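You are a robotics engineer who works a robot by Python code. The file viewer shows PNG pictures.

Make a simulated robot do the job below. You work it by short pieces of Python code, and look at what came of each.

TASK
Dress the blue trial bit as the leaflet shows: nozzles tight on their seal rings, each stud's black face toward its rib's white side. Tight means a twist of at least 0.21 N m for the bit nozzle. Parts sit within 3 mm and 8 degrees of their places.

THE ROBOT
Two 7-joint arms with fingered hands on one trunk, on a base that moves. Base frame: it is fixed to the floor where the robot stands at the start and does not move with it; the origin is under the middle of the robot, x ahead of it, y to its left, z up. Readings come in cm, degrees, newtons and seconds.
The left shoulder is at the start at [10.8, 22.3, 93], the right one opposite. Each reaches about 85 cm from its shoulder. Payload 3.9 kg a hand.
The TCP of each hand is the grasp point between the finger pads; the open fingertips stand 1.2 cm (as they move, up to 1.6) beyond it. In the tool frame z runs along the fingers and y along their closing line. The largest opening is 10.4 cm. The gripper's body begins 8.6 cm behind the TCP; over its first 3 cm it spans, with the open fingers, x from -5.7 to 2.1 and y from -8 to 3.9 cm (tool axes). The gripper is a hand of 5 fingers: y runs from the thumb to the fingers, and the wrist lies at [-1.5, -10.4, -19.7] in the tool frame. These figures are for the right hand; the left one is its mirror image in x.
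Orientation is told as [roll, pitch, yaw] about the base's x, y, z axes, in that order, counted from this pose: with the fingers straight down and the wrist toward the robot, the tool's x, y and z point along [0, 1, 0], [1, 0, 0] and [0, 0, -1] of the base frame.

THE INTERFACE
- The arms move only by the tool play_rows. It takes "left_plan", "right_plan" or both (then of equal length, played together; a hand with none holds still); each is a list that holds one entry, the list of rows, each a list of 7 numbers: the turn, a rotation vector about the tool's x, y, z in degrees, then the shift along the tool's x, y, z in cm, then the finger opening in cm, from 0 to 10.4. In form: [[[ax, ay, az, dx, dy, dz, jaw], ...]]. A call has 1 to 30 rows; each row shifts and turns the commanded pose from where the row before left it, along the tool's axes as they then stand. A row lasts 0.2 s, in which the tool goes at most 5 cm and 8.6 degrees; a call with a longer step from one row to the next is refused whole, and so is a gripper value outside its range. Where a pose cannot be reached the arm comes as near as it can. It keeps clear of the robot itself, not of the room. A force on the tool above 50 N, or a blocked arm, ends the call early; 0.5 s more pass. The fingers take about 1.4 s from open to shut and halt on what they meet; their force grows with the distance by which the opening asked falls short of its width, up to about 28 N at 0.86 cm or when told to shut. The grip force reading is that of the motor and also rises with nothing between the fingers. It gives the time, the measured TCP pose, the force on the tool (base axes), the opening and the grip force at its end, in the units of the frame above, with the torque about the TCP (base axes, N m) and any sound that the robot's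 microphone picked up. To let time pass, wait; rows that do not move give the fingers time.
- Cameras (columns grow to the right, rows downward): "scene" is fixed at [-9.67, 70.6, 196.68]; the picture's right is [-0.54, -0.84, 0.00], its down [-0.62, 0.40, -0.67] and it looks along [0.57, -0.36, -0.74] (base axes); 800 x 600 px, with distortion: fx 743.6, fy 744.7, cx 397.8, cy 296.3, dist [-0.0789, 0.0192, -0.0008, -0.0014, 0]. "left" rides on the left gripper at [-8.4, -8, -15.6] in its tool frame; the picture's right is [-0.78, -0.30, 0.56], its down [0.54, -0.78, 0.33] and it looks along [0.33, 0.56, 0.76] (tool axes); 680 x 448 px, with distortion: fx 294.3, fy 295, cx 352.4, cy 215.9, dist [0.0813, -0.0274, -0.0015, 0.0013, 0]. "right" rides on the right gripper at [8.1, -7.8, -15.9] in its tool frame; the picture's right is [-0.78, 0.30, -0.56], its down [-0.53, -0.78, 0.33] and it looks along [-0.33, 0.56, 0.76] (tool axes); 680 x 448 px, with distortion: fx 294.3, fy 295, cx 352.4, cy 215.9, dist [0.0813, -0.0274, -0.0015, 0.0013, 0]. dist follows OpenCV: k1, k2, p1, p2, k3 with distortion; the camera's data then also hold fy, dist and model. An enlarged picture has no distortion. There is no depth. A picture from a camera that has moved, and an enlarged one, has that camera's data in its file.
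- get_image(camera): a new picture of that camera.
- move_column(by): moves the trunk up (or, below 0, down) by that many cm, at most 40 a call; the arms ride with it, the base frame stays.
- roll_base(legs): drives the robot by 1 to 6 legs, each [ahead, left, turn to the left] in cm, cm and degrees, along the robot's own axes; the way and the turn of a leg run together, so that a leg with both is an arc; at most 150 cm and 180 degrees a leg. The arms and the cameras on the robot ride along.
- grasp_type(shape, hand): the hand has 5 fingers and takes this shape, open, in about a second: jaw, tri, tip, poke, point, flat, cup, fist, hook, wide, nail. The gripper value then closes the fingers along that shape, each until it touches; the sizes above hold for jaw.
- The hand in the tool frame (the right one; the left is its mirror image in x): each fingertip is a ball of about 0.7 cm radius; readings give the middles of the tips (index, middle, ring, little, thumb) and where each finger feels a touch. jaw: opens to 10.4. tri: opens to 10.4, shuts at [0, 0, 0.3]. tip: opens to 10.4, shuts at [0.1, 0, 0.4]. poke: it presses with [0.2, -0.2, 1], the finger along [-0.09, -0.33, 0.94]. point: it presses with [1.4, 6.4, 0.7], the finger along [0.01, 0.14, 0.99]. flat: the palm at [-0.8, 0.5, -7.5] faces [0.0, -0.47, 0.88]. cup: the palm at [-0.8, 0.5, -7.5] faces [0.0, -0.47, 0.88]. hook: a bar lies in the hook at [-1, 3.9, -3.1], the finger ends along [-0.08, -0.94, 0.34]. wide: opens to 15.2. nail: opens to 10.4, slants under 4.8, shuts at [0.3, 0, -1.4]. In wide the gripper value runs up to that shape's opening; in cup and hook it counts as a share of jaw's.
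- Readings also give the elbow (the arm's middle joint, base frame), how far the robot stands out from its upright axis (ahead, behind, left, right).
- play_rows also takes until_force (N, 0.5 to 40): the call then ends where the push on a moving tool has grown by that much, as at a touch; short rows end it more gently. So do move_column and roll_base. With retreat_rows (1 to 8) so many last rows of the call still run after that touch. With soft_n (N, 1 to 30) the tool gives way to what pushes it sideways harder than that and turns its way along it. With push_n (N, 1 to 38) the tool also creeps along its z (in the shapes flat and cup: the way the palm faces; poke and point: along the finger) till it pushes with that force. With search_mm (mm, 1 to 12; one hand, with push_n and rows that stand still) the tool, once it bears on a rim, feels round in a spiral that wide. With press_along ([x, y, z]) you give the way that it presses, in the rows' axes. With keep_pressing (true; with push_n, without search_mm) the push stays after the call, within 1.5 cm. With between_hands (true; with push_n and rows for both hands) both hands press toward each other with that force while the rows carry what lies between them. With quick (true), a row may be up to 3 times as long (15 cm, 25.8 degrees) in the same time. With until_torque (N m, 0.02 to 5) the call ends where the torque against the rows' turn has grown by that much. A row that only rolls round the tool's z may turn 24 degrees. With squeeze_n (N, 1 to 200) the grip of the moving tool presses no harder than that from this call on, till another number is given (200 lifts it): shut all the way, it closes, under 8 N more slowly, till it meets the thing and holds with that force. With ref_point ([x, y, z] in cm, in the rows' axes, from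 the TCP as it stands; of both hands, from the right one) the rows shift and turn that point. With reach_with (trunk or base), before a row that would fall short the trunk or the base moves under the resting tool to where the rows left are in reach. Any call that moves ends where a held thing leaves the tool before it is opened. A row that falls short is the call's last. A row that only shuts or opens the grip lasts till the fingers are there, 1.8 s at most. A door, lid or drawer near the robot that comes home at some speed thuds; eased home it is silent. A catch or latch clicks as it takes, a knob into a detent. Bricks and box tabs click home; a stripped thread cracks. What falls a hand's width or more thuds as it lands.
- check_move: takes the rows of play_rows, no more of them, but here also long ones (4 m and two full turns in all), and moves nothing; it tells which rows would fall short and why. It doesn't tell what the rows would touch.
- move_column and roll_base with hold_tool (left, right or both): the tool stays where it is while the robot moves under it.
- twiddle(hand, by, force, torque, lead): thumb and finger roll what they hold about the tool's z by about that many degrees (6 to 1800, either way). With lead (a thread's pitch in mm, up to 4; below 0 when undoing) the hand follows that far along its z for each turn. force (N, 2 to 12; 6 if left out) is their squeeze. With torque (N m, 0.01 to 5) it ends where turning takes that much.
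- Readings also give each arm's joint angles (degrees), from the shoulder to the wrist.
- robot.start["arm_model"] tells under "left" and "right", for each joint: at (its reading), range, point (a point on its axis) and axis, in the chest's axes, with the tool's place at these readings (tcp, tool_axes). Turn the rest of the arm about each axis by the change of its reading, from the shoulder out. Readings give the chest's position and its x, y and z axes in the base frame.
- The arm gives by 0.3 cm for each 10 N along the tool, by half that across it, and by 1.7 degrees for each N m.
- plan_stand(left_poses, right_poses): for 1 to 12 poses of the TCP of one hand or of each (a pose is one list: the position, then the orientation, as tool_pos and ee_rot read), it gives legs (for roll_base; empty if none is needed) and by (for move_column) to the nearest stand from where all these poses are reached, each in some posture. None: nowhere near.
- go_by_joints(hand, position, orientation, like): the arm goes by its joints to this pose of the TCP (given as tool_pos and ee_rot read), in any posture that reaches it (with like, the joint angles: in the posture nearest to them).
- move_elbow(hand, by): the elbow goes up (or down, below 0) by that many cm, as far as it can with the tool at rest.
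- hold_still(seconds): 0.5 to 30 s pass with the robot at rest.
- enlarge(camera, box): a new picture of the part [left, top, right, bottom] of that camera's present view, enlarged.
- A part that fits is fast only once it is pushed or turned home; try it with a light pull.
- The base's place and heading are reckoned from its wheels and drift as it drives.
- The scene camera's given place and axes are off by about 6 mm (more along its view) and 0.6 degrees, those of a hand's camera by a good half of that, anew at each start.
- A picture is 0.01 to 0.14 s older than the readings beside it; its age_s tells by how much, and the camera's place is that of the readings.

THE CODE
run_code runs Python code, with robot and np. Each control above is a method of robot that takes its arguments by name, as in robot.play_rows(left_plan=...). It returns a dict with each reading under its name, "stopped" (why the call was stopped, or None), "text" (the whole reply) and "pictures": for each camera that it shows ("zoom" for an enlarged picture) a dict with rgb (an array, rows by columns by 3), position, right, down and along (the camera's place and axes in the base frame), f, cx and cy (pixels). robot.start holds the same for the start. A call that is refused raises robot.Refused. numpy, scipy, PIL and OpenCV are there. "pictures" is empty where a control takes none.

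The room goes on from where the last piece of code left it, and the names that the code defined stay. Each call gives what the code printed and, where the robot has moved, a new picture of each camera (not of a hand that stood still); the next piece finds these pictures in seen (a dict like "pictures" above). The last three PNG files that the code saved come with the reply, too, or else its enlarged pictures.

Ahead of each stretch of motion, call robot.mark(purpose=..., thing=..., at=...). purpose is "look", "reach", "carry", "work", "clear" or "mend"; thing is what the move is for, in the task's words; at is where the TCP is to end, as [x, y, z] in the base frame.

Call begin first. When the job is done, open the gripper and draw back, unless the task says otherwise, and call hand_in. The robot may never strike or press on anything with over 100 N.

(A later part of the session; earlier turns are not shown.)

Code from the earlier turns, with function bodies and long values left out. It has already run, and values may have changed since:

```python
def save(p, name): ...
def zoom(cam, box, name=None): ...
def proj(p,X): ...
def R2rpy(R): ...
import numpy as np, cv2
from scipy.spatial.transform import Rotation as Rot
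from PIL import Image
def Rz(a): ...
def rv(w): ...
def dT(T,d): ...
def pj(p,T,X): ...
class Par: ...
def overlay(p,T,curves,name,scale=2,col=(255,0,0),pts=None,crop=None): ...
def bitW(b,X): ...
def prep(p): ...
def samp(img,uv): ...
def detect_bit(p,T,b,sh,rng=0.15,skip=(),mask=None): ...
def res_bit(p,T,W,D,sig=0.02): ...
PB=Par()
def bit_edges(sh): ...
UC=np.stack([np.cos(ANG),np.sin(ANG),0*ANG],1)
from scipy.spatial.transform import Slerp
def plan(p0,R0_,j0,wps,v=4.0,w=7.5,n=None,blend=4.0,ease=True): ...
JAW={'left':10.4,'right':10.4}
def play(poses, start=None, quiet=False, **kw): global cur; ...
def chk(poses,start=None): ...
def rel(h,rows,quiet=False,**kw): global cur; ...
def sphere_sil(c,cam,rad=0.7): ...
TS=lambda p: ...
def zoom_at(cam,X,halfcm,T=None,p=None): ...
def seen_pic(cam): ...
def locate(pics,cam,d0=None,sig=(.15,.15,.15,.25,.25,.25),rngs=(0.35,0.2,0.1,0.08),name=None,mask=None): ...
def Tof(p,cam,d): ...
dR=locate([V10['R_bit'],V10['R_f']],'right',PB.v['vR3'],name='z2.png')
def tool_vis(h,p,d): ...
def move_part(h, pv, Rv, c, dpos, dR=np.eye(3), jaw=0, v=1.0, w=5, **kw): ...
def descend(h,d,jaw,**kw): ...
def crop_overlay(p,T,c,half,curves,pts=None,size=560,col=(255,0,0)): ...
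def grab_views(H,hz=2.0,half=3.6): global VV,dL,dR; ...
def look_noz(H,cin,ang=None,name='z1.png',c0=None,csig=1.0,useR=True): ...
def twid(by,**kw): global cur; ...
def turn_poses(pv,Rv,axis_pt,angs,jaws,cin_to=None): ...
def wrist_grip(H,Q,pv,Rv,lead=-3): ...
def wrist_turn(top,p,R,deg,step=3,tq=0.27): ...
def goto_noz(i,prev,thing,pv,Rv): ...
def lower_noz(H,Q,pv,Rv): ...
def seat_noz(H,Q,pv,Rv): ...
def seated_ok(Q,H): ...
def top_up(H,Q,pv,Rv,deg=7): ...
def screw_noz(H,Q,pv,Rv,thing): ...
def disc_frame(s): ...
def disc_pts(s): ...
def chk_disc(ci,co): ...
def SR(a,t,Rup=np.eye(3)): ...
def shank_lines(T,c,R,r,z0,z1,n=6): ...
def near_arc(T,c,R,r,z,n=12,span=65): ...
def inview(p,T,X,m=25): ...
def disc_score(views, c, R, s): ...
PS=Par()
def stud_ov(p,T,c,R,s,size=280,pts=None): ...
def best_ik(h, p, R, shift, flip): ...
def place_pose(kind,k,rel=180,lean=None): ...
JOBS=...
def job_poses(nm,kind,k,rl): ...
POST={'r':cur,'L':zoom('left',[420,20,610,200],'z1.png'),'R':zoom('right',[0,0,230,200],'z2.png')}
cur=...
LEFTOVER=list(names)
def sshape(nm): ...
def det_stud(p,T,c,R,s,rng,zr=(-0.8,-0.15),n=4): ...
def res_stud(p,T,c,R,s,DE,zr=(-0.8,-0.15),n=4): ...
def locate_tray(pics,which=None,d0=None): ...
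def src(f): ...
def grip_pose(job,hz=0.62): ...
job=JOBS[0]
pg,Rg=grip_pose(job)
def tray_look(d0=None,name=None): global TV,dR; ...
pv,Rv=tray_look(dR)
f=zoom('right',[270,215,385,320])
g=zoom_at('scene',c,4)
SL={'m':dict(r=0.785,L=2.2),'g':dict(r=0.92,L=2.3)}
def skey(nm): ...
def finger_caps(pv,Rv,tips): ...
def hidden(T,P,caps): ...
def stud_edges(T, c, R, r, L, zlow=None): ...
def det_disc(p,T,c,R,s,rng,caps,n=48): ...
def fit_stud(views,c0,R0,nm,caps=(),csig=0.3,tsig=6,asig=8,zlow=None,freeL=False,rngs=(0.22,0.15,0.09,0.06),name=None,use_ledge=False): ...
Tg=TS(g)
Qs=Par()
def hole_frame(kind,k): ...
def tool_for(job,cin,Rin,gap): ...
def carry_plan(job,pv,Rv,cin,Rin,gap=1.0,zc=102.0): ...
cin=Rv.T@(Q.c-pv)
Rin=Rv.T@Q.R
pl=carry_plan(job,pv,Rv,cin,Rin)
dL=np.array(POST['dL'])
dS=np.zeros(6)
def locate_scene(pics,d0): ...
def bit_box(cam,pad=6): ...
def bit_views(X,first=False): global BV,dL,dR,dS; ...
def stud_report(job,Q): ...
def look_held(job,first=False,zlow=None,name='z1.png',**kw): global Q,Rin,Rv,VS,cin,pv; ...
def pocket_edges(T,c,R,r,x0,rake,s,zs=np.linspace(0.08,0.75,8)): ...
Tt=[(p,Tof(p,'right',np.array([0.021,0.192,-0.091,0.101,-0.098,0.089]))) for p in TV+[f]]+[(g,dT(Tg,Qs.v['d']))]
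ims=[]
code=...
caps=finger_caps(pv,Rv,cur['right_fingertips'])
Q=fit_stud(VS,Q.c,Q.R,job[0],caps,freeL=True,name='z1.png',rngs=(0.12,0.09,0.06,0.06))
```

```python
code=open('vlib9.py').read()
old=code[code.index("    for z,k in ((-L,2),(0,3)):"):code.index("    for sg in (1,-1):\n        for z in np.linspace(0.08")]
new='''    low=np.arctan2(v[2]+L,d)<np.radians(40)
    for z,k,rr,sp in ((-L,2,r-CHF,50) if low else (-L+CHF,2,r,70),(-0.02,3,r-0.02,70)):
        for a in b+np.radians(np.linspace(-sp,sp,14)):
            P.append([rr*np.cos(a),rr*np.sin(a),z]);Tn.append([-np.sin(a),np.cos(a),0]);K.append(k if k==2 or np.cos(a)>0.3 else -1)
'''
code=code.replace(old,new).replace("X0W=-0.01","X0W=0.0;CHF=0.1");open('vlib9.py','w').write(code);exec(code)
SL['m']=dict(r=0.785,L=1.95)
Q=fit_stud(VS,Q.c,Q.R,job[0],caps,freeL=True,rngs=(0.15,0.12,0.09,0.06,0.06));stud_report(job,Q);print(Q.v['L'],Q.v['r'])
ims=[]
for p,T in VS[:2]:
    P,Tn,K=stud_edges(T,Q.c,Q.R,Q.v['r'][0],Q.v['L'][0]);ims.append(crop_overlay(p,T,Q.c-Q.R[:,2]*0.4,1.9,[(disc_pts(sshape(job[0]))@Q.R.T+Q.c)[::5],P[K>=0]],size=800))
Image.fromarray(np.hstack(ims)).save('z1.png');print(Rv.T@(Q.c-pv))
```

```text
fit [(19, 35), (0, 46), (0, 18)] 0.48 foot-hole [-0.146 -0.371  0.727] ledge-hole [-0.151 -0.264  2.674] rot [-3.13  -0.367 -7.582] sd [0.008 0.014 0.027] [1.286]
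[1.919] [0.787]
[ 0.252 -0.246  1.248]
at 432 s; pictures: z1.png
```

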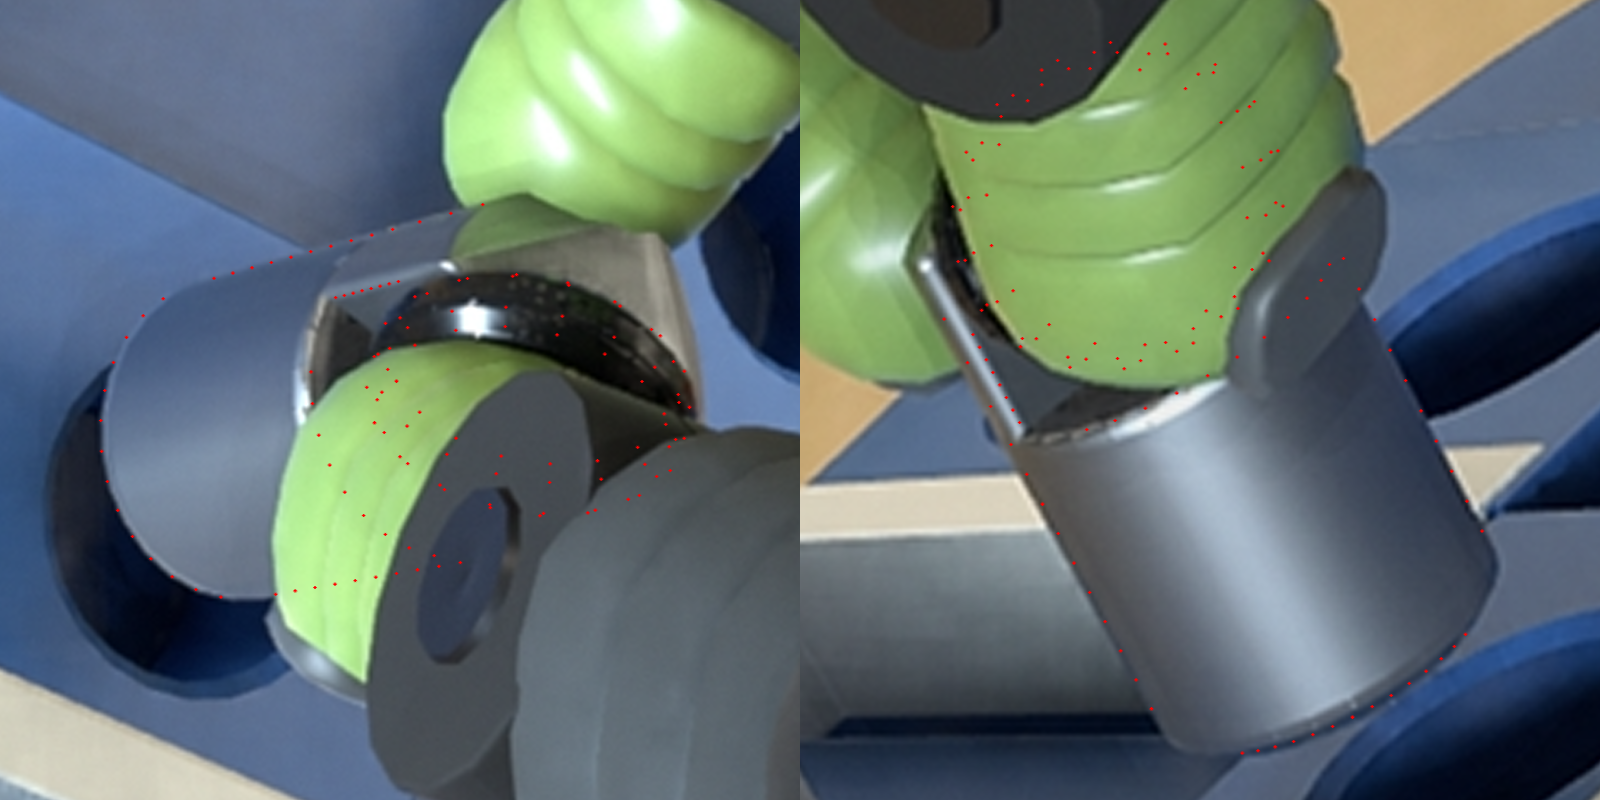

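```python
SL['m']=dict(r=0.787,L=1.92)
cin=Rv.T@(Q.c-pv);Rin=Rv.T@Q.R
def align(job,Q,gap,gain=1.0,rgain=1.0,v=0.3,w=3.5,**kw):
    H,RH=hole_frame(job[1],job[2]);L=SL[skey(job[0])]['L'];foot=Q.c-Q.R[:,2]*L;b=RH.T@(foot-H)
    dR_=rv(Rot.from_matrix(RH@Q.R.T).as_rotvec(degrees=True)*rgain);d=RH@np.array([-b[0]*gain,-b[1]*gain,gap-b[2]])
    return move_part('right',pv,Rv,foot,d,dR_,0,v=v,w=w,**kw)
align(job,Q,0.25,gain=0.9)
look_held(job);print(cur['right_fingertips'])
```

```text
t=433.3 stopped=None
 right pos [76.37, 16.66, 98.25] rot [-5.4, 0.7, -26.0] F [-1.3, 0.2, -1.7] T [0.03, 0.01, 0.02] open 0.56 grip 12.1 q [110.9, 3.9, -106.7, 91.0, 81.4, -100.1, 124.0]
  >> right_touch: [[0.29, 0.48, 0.37], -, -, -, [0.3, -0.56, 0.43]]
  >> right joints allow a turn about the tool's z of: [90.0, -220.0]
 locate right [-0.05   0.174 -0.088  0.102 -0.009  0.032] [243, 90] 0.36
 locate left [ 0.064 -0.119 -0.132  0.056 -0.028  0.036] [253, 120] 0.37
 scene [-0.     0.     0.051  0.002 -0.005 -0.003] [296] 0.24
 in tool [ 0.223 -0.23   1.258] moved [-0.03   0.015  0.01 ] [ 0.424 -0.254  2.43 ]
 fit [(22, 36), (3, 47), (0, 16)] 0.39 foot-hole [0.047 0.014 0.212] ledge-hole [0.036 0.001 2.132] rot [ 0.383 -0.329  1.96 ] sd [0.007 0.012 0.012] [1.172]
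[[0.32, 0.9, 0.44], [-0.86, -0.28, -5.92], [-2.48, -0.37, -6.52], [-3.69, -0.5, -7.1], [0.31, -1.15, 0.33]]
at 433 s; pictures: scene, right, z1.png
```

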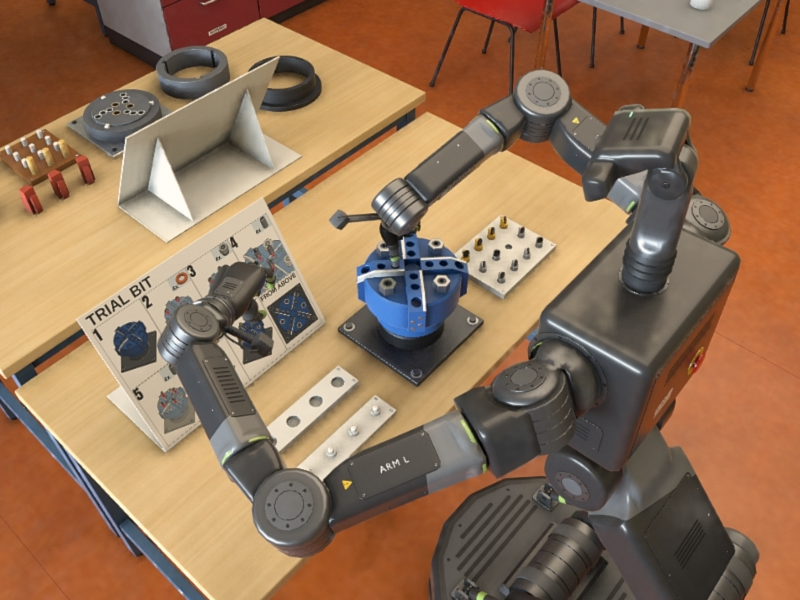

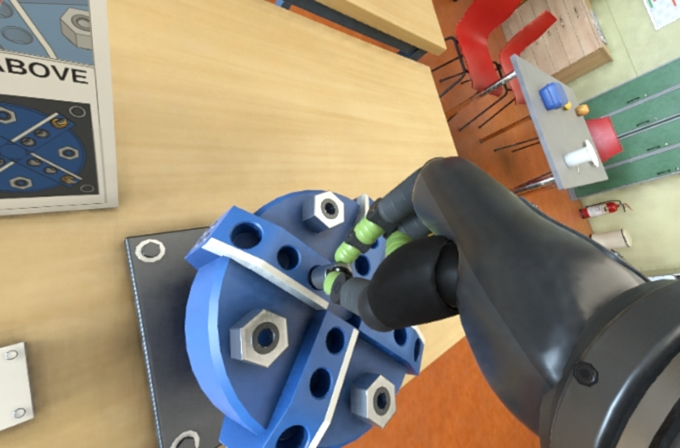

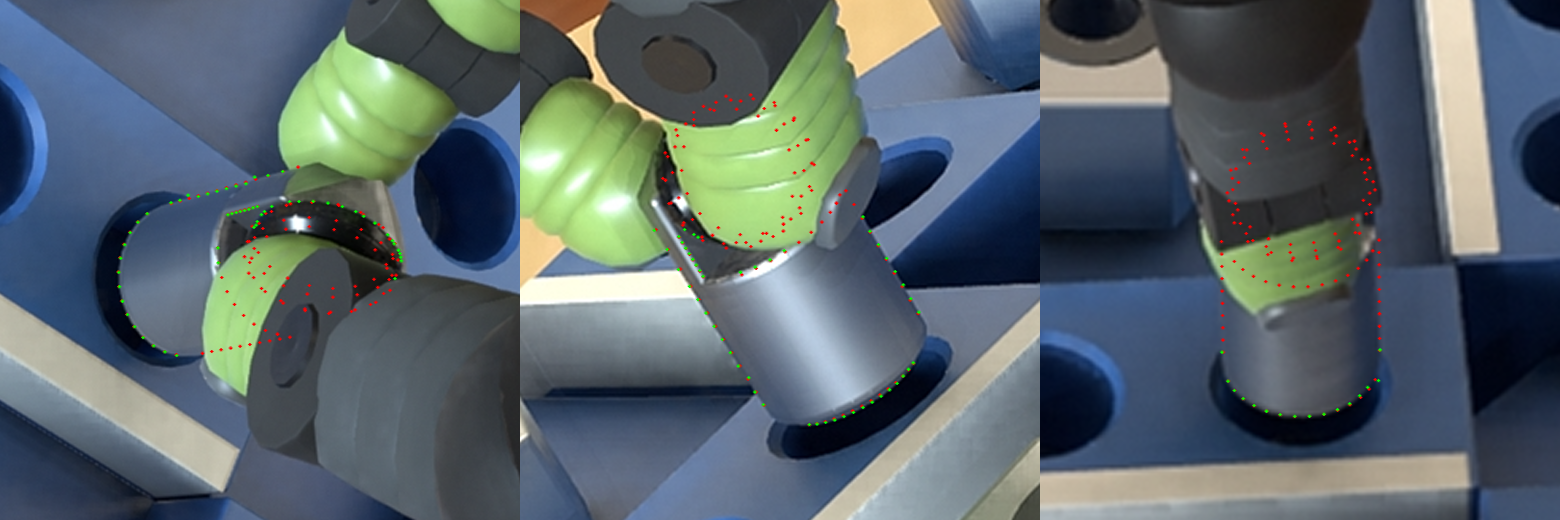

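```python
def insert(job,Q,depth,gain=0.6,rgain=0.5,step=0.2,**kw):
    H,RH=hole_frame(job[1],job[2]);L=SL[skey(job[0])]['L'];foot=Q.c-Q.R[:,2]*L;b=RH.T@(foot-H);ci=Rv.T@(foot-pv)
    w=Rot.from_matrix(RH@Q.R.T).as_rotvec(degrees=True)*rgain;tot=b[2]+depth;n=int(np.ceil(tot/step));ps=[]
    for i in range(1,n+1):
        s=min(1,i/2);R=rv(w*s)@Rv;ps.append((foot+RH@[-b[0]*gain*s,-b[1]*gain*s,-tot*i/n]-R@ci,R,0))
    return play({'right':ps},{'right':(pv,Rv)},**kw)
insert(job,Q,1.95,until_force=4)
look_held(job);print(cur['right_fingertips'])
```

```text
t=436.2 stopped=stopped in row 11 (right hand): the force on the tool changed by as much as was asked; the commanded pose now lies on the row's line, as far along as the tool got
 right pos [76.32, 16.62, 96.49] rot [-5.2, 0.7, -26.7] F [1.1, 1.8, 1.8] T [0.01, -0.01, -0.01] open 0.56 grip 12.2 q [108.9, 3.8, -107.6, 91.3, 79.9, -99.4, 125.9]
  >> right_touch: [[0.35, 0.52, 0.47], -, -, -, [0.19, -0.63, 0.44]]
  >> right joints allow a turn about the tool's z of: [90.0, -250.0]
  >> stopped in row 11 (right hand): the force on the tool changed by as much as was asked; the commanded pose now lies on the row's line, as far along as the tool got
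 locate right [ 0.018  0.095 -0.046 -0.011  0.024 -0.049] [214, 76] 0.4
 locate left [ 0.05  -0.098 -0.109  0.058  0.003  0.023] [242, 94] 0.43
 scene [-0.     0.     0.079  0.002 -0.005 -0.005] [270] 0.28
 in tool [ 0.266 -0.266  1.119] moved [ 0.044 -0.036 -0.139] [ 0.075  0.621 -0.098]
 fit [(22, 14), (7, 17), (0, 0)] 0.61 foot-hole [-0.019  0.057 -1.503] ledge-hole [-0.008  0.048  0.417] rot [0.27  0.328 1.056] sd [0.018 0.031 0.034] [1.355]
[[0.32, 0.9, 0.44], [-0.86, -0.28, -5.92], [-2.48, -0.37, -6.52], [-3.69, -0.5, -7.1], [0.18, -1.08, 0.26]]
at 436 s; pictures: scene, right, z1.png
```

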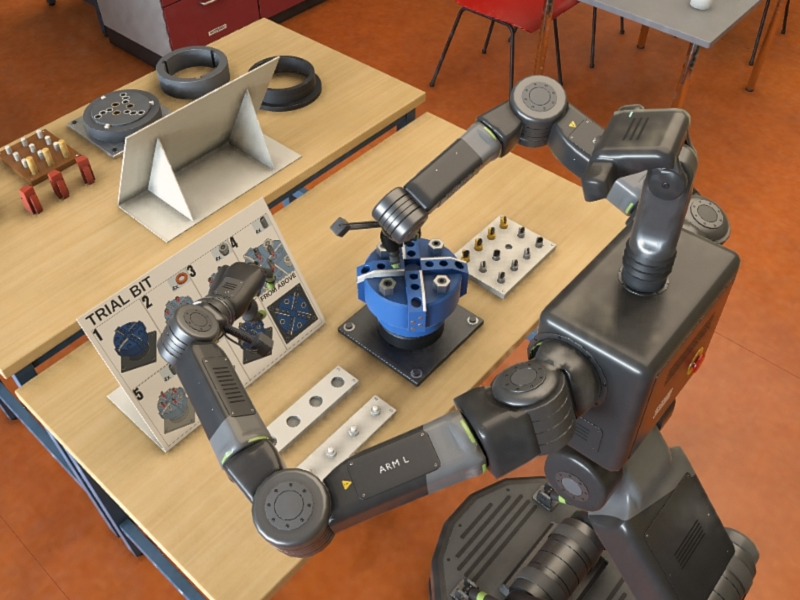

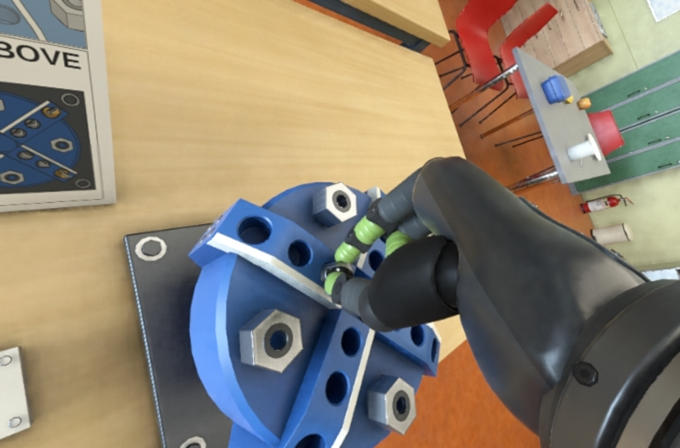

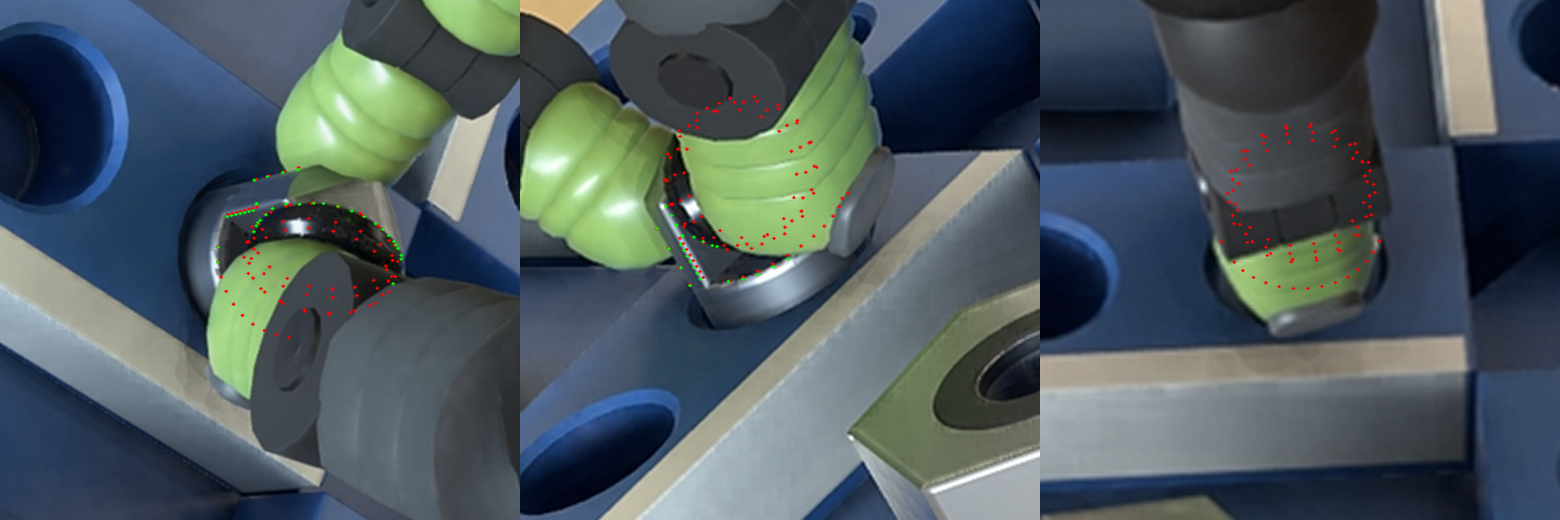

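```python
ims=[]
for kind,k in ((2,1),(3,1),(2,2),(1,2)):
    H,RH=hole_frame(kind,k);p=zoom_at('right',H-RH[:,2]*0.5,2.0);T=Tof(p,'right',dR);r=0.816 if kind<3 else 0.969
    im=crop_overlay(p,T,H-RH[:,2]*0.5,1.7,[],size=480).astype(float);im=np.clip(255*(im/255)**0.55,0,255).astype(np.uint8)
    im2=crop_overlay(p,T,H-RH[:,2]*0.5,1.7,[((UC*r-[0,0,d])@RH.T+H)[::3] for d in (0.12,1.5,1.9)],size=480).astype(float);im2=np.clip(255*(im2/255)**0.55,0,255).astype(np.uint8)
    ims.append(np.vstack([im,im2]))
    ds=np.arange(0.8,2.8,0.05);sc=[];prep(p);v=RH.T@(T[1]-H);b=np.arctan2(v[1],v[0])+np.pi;a=b+np.radians(np.linspace(-25,25,11));C=np.stack([np.cos(a),np.sin(a),0*a],1)*r
    for d in ds: sc.append(samp(p['_c'],pj(p,T,(C-[0,0,d])@RH.T+H)[0]).mean(0))
    gr=np.linalg.norm(np.gradient(np.array(sc),axis=0),axis=1);print(kind,k,np.degrees(np.arctan2(np.hypot(v[0],v[1]),v[2])).round(1),[(round(float(d),2),round(float(x),1)) for d,x in zip(ds,gr) if x>0.5*gr.max()])
Image.fromarray(np.hstack(ims)).save('z1.png')
```

```text
2 1 31.2 [(1.4, 3.0), (1.45, 3.4), (1.5, 2.9), (1.55, 5.3), (1.6, 3.2), (1.8, 3.2), (1.85, 3.3), (1.9, 2.9)]
3 1 27.3 [(1.65, 10.1)]
2 2 37.2 [(2.25, 19.9), (2.3, 24.7), (2.35, 29.9), (2.4, 35.3), (2.45, 24.1)]
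1 2 38.7 [(2.15, 28.6), (2.2, 35.4), (2.25, 47.5), (2.3, 42.0)]
at 436 s; pictures: z1.png
```

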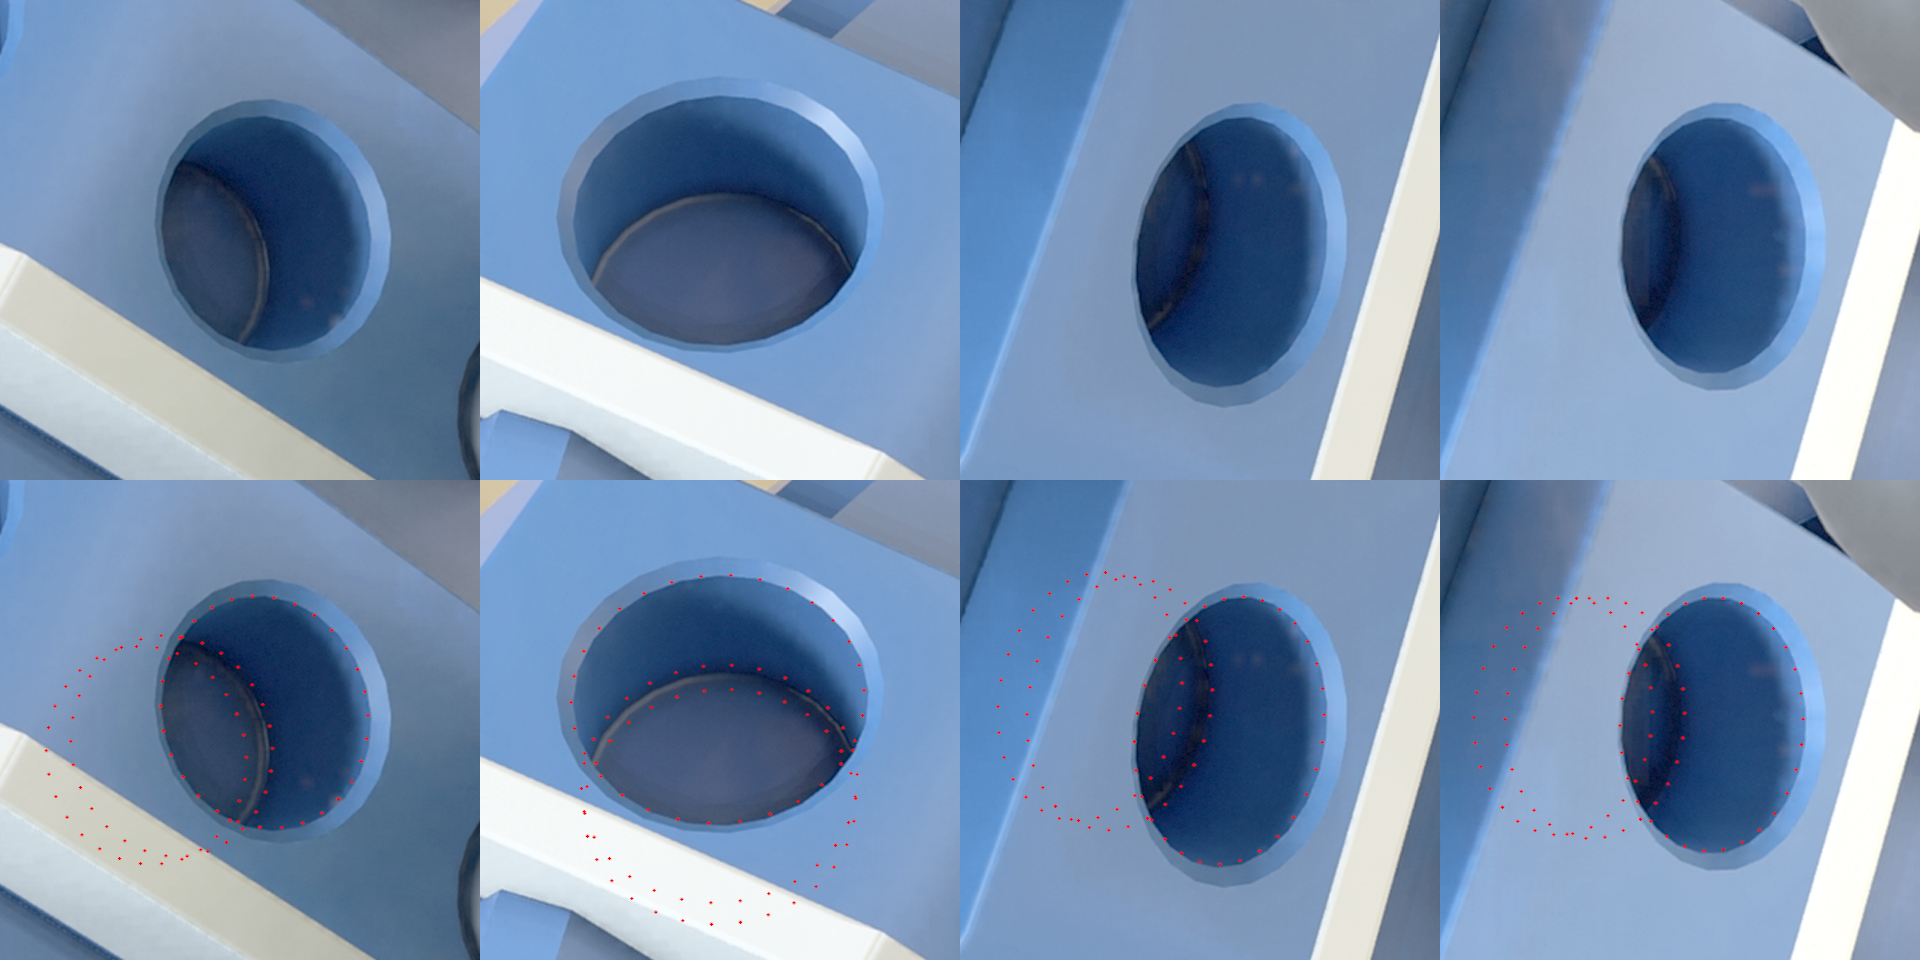

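```python
robot.mark(purpose='work',thing='first inner grey stud',at=[float(v) for v in pv-[0,0,0.3]])
H,RH=hole_frame(job[1],job[2]);dn=Rv.T@-RH[:,2]
rel('right',[[0,0,0,*(dn*0.12),0]]*5,until_force=10)
look_held(job);print(cur['right_fingertips'],pv)
```

```text
t=437.4 stopped=None
 right pos [76.42, 16.69, 96.3] rot [-4.9, 0.5, -26.8] F [0.0, 0.4, 10.8] T [0.03, 0.01, 0.04] open 0.57 grip 12.3 q [108.6, 3.6, -107.7, 91.0, 79.6, -99.3, 125.8]
  >> right_touch: [[0.22, 0.53, 0.34], -, -, -, [0.17, -0.63, 0.34]]
  >> right joints allow a turn about the tool's z of: [80.0, -250.0]
 locate right [ 0.036  0.17  -0.081 -0.007 -0.003 -0.079] [212, 75] 0.4
 locate left [ 0.076 -0.079 -0.052 -0.114  0.024 -0.164] [239, 88] 0.37
 scene [-0.     0.     0.062  0.002 -0.005 -0.007] [262] 0.25
 in tool [ 0.189 -0.271  1.022] moved [-0.077 -0.004 -0.097] [ 0.569 -1.213  1.113]
 fit [(23, 14), (7, 15), (0, 0)] 0.72 foot-hole [ 0.001  0.046 -1.515] ledge-hole [-0.026  0.021  0.405] rot [ 0.73  -0.806  2.116] sd [0.02  0.036 0.034] [1.392]
[[0.32, 0.9, 0.44], [-0.86, -0.28, -5.92], [-2.48, -0.37, -6.52], [-3.69, -0.5, -7.1], [0.18, -1.08, 0.26]] [76.352 16.623 96.405]
at 437 s; pictures: scene, z1.png
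```

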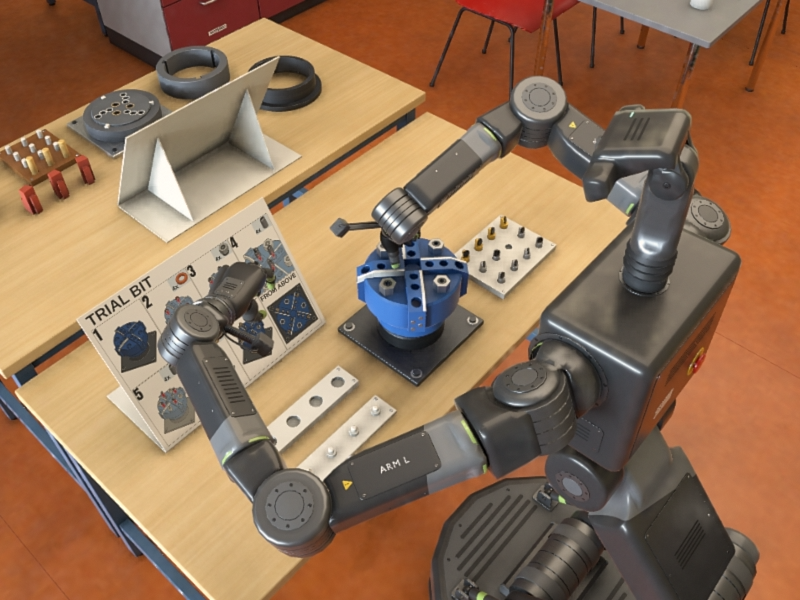

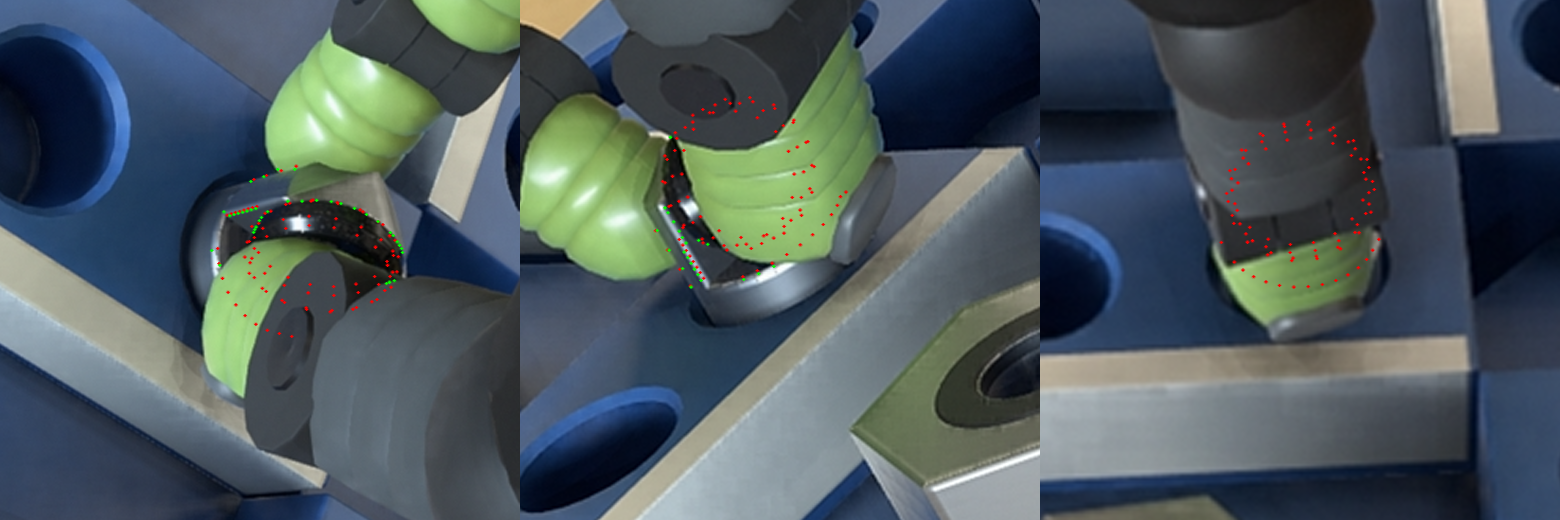

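```python
robot.mark(purpose='clear',thing='first inner grey stud',at=[float(v) for v in pv+[0,0,2.5]])
up=Rv.T@RH[:,2]
rel('right',[[0,0,0,*(up*0.3),0],[0,0,0,0,0,0,2.8],[0,0,0,*(up*0.8),3.0],[0,0,0,*(up*1.4),3.0]])
LEDGE={'m':0.40,'g':0.45};PLACED={}
def look_placed(job,name='z1.png',a0=0):
    global pv,Rv,VS
    H,RH=hole_frame(job[1],job[2]);VS,pv,Rv=bit_views(H+RH[:,2]*0.8);caps=finger_caps(pv,Rv,cur['right_fingertips'])
    p=zoom_at('right',H+RH[:,2]*0.8,2.2);vs=[(p,Tof(p,'right',dR))]+VS[1:];h=LEDGE[skey(job[0])]
    Q=fit_stud(vs,H+RH[:,2]*h,RH@Rz(a0),job[0],caps,csig=0.1,tsig=1.0,asig=12,zlow=-h+0.1,name=name,rngs=(0.2,0.15,0.1,0.07,0.06));b,w=stud_report(job,Q);PLACED[job[1:3]]=(b,w);return Q
Q=look_placed(job)
```

```text
t=439.4 stopped=None
 right pos [76.37, 16.44, 98.48] rot [-5.0, 0.5, -26.8] F [0.0, -0.1, 0.5] T [-0.02, 0.0, 0.01] open 3.28 grip 0.0 q [110.5, 4.2, -106.0, 91.1, 80.9, -101.0, 124.6]
  >> right joints allow a turn about the tool's z of: [90.0, -220.0]
 locate right [ 0.019  0.181  0.017  0.028 -0.028 -0.014] [236, 104] 0.43
 locate left [ 0.08  -0.092 -0.079 -0.127  0.014 -0.169] [277, 150] 0.41
 scene [-0.     0.     0.04  -0.001  0.    -0.006] [298] 0.3
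 fit [(30, 24), (35, 24), (0, 9)] 0.63 foot-hole [ 0.036  0.016 -1.508] ledge-hole [-0.002  0.025  0.412] rot [-0.261 -1.135 -1.075] sd [0.007 0.011 0.012] [0.905]
at 439 s; pictures: scene, right, z1.png
```

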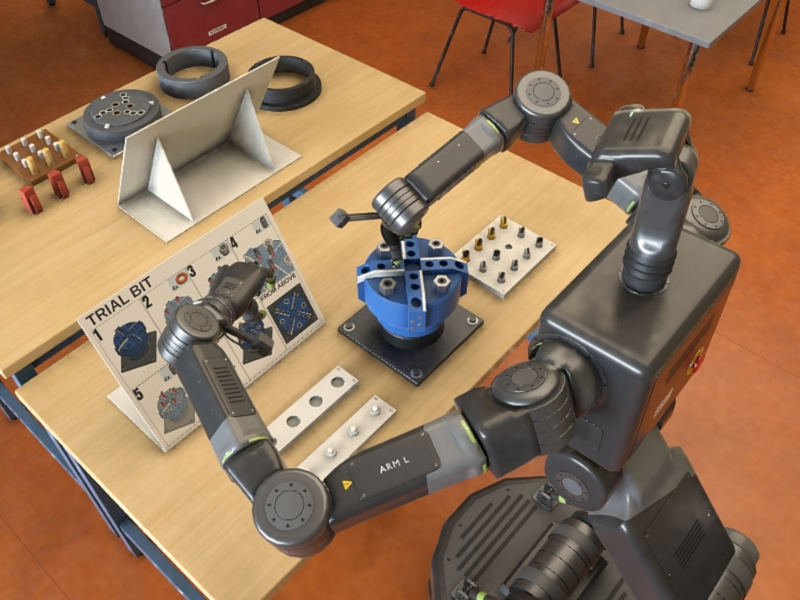

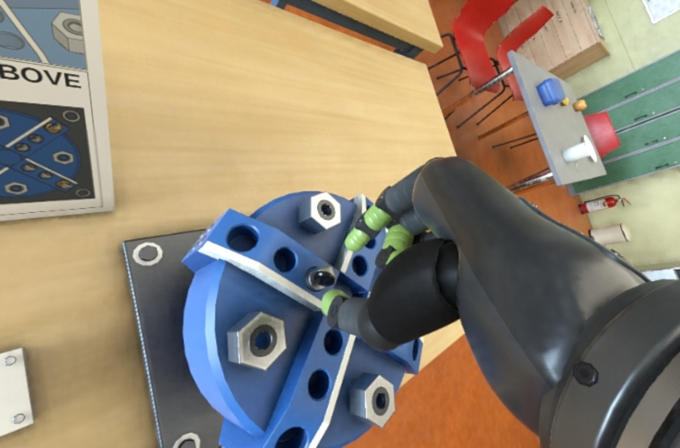

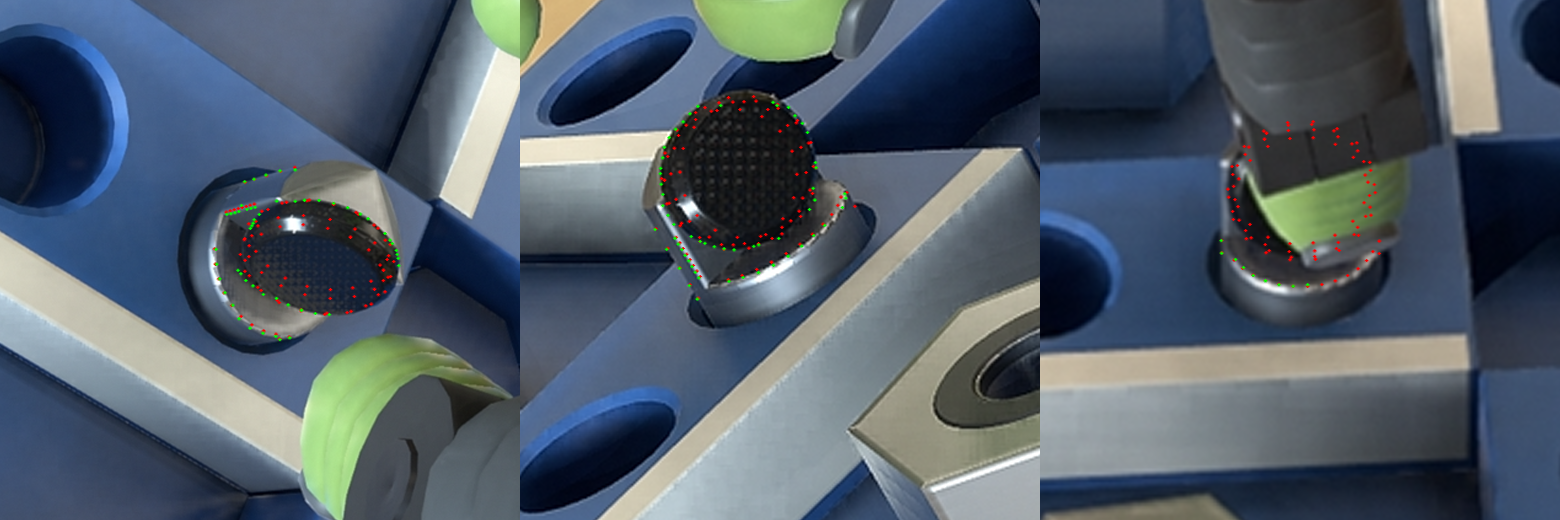

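```python
TIPC=np.array([0.10,-0.08,0.38]);ORD=['first','second','third','fourth']
def thing_of(i):
    j=JOBS[i];return ORD[i%4]+' '+{1:'inner grey stud',2:'middle grey stud',3:'outer gold stud'}[j[1]]
def goto_plan(job,pv,Rv,j0,zc=101.0,jaw=3.0):
    pg,Rg=grip_pose(job,0.68);sl=Slerp([0,1],Rot.from_matrix([Rv,Rg]));Rm=lambda s:sl(s).as_matrix()
    w0=pv.copy();w0[2]=max(zc,pv[2]+1.5);d=pg-pv;w1=pv+d*0.6;w1[2]=zc;w2=pg+[0,0,9]
    return pg,Rg,plan(pv,Rv,j0,[(w0,Rm(0.03),jaw,2),(w1,Rm(0.6),jaw,7),(w2,Rg,jaw,5),(pg+[0,0,2.9],Rg,jaw)],v=3.8,w=7.5)+[(pg+[0,0,2.55],Rg,jaw),(pg+[0,0,2.4],Rg,jaw)]
def tray_check(job,name='z1.png'):
    global pv,Rv,FT
    pv,Rv=tray_look(dR);x=PS.v[job[0]];FT=zoom('right',[270,215,385,320]);T=Tof(FT,'right',dR)
    caps=finger_caps(pv,Rv,cur['right_fingertips'])
    q=fit_stud([(FT,T)],x[:3],Rz(x[3]),job[0],caps,csig=[.08,.08,0.02],tsig=1,asig=5,zlow=-0.9,rngs=(0.12,0.08,0.06))
    tips=[pv+Rv@np.array(cur['right_fingertips'][i]) for i in (0,4)]
    overlay(FT,T,[sphere_sil(t,T[1])[::2] for t in tips]+[(disc_pts(sshape(job[0]))@Rz(x[3]).T+x[:3])[::4]],name,scale=1)
    d=Rv.T@(pg-pv);print(' seen',pv,R2rpy(Rv),'to go',d,'turn',Rot.from_matrix(Rv.T@Rg).as_rotvec(degrees=True),'own fit',q.c-x[:3],q.v['a'],q.n);return d
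def go_stud(i,jaw=3.0,dry=False,**kw):
    global job,pg,Rg,dR
    job=JOBS[i];pg,Rg,pl=goto_plan(job,pv,Rv,JAW['right'],jaw=jaw,**kw);c=chk({'right':pl},{'right':(pv,Rv)});print(job,len(pl),c)
    if dry or not c.startswith('every'): return False
    robot.mark(purpose='reach',thing=thing_of(i),at=[float(v) for v in pg])
    r=play({'right':pl},{'right':(pv,Rv)});assert r['stopped'] is None
    dR=np.array([0,0.15,-0.05,0.1,-0.1,0.1]);return tray_check(job)
def down_stud(d,jaw=3.0):
    assert np.abs(d[:2]).max()<0.7
    r=descend('right',d*[0.8,0.8,1],jaw,until_force=4);return tray_check(job)
d=go_stud(1)
if d is not False: d=down_stud(d)
```

```text
('f0', 1, 2, 180) 14 every row is in reach
t=443.4 stopped=None
 right pos [74.67, -9.55, 82.08] rot [-0.1, 0.0, 16.7] F [0.3, 0.2, -0.6] T [0.05, 0.01, 0.0] open 3.28 grip 0.1 q [92.3, 66.9, -123.5, 131.6, 24.5, -58.8, 89.9]
  >> right joints allow a turn about the tool's z of: [100.0, -40.0]
 tray [ 0.004  0.067 -0.027  0.035 -0.059  0.128] 5 0.58
 seen [74.688 -9.506 82.138] [-0.031 -0.021 16.727] to go [-0.147  0.065  2.271] turn [ 0.021  0.031 -0.118] own fit [-0.017 -0.004  0.003] [0.074] [(36, 29)]
t=444.7 stopped=None
 right pos [74.83, -9.68, 79.8] rot [-0.1, 0.0, 16.7] F [0.6, -0.1, 0.2] T [0.01, -0.01, 0.01] open 3.28 grip 0.0 q [88.5, 65.5, -123.5, 129.0, 20.6, -57.3, 92.2]
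  >> right joints allow a turn about the tool's z of: [100.0, -40.0]
 tray [-0.042  0.071 -0.072  0.087 -0.043  0.189] 2 0.58
 seen [74.811 -9.572 79.907] [ 0.102 -0.099 16.602] to go [-0.049 -0.034  0.04 ] turn [ 0.099 -0.102 -0.243] own fit [-0.006  0.001  0.005] [-0.002] [(37, 26)]
at 445 s; pictures: scene, right, z1.png
```

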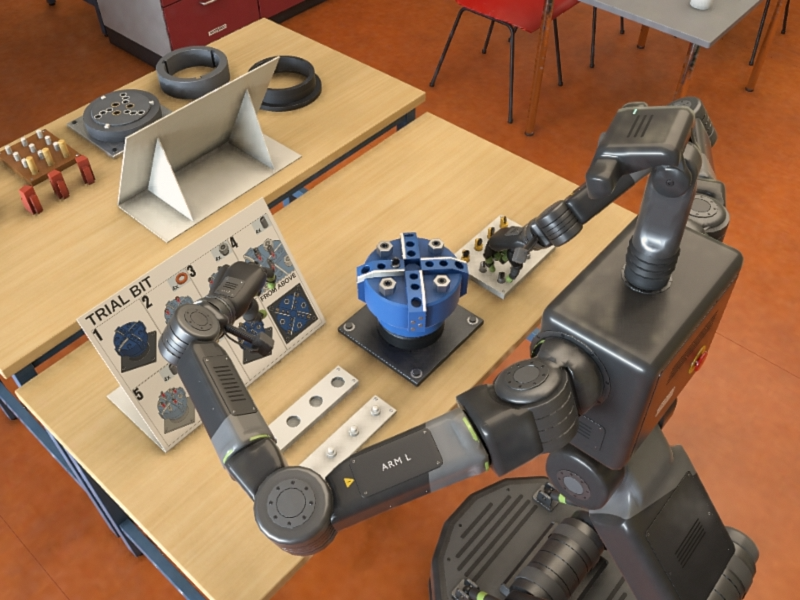

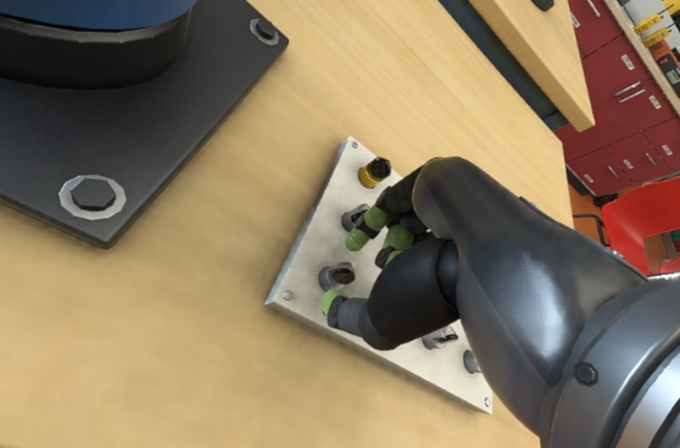

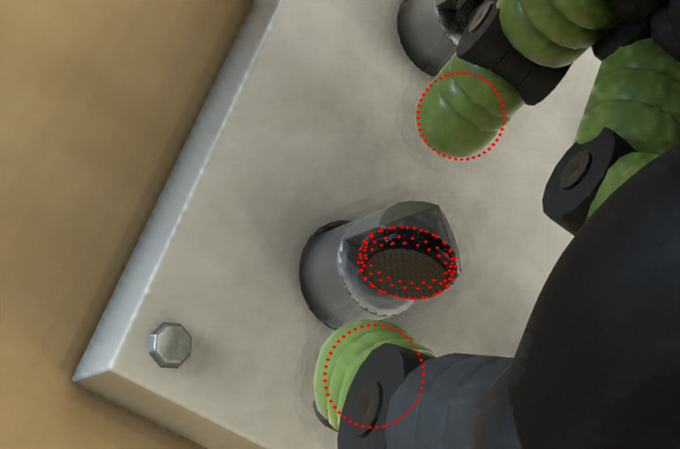

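```python
def close_stud(d=None,sq=9):
    rows=[[0,0,0,0,0,0,0]]
    if d is not None and (np.abs(d[:2]).max()>0.1 or abs(d[2])>0.1): rows=[[0,0,0,d[0]*0.7,d[1]*0.7,d[2]*0.9,2.6]]+rows
    r=rel('right',rows,squeeze_n=sq);print(cur['right_fingertips']);return r
def carry_stud(i,gap=0.9,zc=102.0,dry=False):
    global cin,Rin,pv,Rv
    x=PS.v[job[0]];H,RH=hole_frame(job[1],job[2]);cin=Rv.T@(x[:3]-pv)+[0.08,0,0.15];Rin=Rv.T@Rz(x[3])
    lift=[(pv+[0,0,s],Rv,0) for s in (0.4,1.1,2.0)]
    pl=lift+carry_plan(job,lift[-1][0],Rv,cin,Rin,gap,zc);c=chk({'right':pl},{'right':(pv,Rv)});print(len(pl),c)
    if dry or not c.startswith('every'): return False
    robot.mark(purpose='carry',thing=thing_of(i),at=[float(v) for v in tool_for(job,cin,Rin,-1.5)[0]])
    r=play({'right':pl},{'right':(pv,Rv)});LEFTOVER.remove(job[0]);print(cur['right_fingertips'])
    assert r['stopped'] is None
    return look_held(job,True,rngs=(0.3,0.22,0.15,0.1,0.07,0.06))
r=close_stud(d)
assert 0.5<r['right_opening']<1.2
carry_stud(1)
```

```text
t=446.9 stopped=None
 right pos [74.83, -9.71, 79.81] rot [-0.1, 0.0, 16.7] F [0.2, -0.1, 1.7] T [-0.01, 0.02, -0.03] open 1.02 grip 9.1 q [88.5, 65.6, -123.5, 129.0, 20.6, -57.3, 92.1]
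  >> left_mean force: [0.21, 0.13, 0.0]
  >> right_mean force: [-0.09, -0.12, 0.03]
  >> right_touch: [[0.13, 0.44, 0.33], -, -, -, [0.01, -0.74, 0.38]]
  >> right joints allow a turn about the tool's z of: [100.0, -40.0]
[[0.09, 0.9, 0.41], [-0.85, -0.31, -5.27], [-2.44, -0.7, -6.14], [-3.61, -0.77, -6.83], [0.03, -1.22, 0.22]]
18 every row is in reach
t=451.5 stopped=None
 right pos [71.99, 15.59, 98.83] rot [0.3, 0.1, 61.9] F [-1.0, 0.3, -1.1] T [-0.01, -0.01, 0.03] open 1.05 grip 8.9 q [112.1, 32.1, -106.4, 116.4, 75.1, -49.3, 48.0]
  >> right_touch: [[0.15, 0.49, 0.37], -, -, -, [0.12, -0.77, 0.26]]
  >> right joints allow a turn about the tool's z of: [160.0, -190.0]
[[0.27, 0.94, 0.41], [-0.88, -0.23, -5.93], [-2.56, -0.46, -6.61], [-3.7, -0.53, -6.99], [0.03, -1.22, 0.22]]
 locate right [-0.091 -0.108  0.109  0.005 -0.041 -0.107] [226, 73] 0.44
 locate left [ 0.143 -0.049 -0.073 -0.178 -0.034 -0.122] [258, 165] 0.36
 scene [-0.     0.     0.096 -0.001 -0.003 -0.007] [264] 0.35
 in tool [ 0.116 -0.335  1.13 ] moved [-0.012  0.001 -0.119] [-1.857  0.955  0.674]
 fit [(15, 40), (11, 36), (24, 43)] 0.69 foot-hole [-0.118 -0.05   0.917] ledge-hole [-0.089  0.016  2.835] rot [-1.986  0.872  0.882] sd [0.005 0.005 0.008] [0.535]
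at 452 s; pictures: scene, right, z1.png
```

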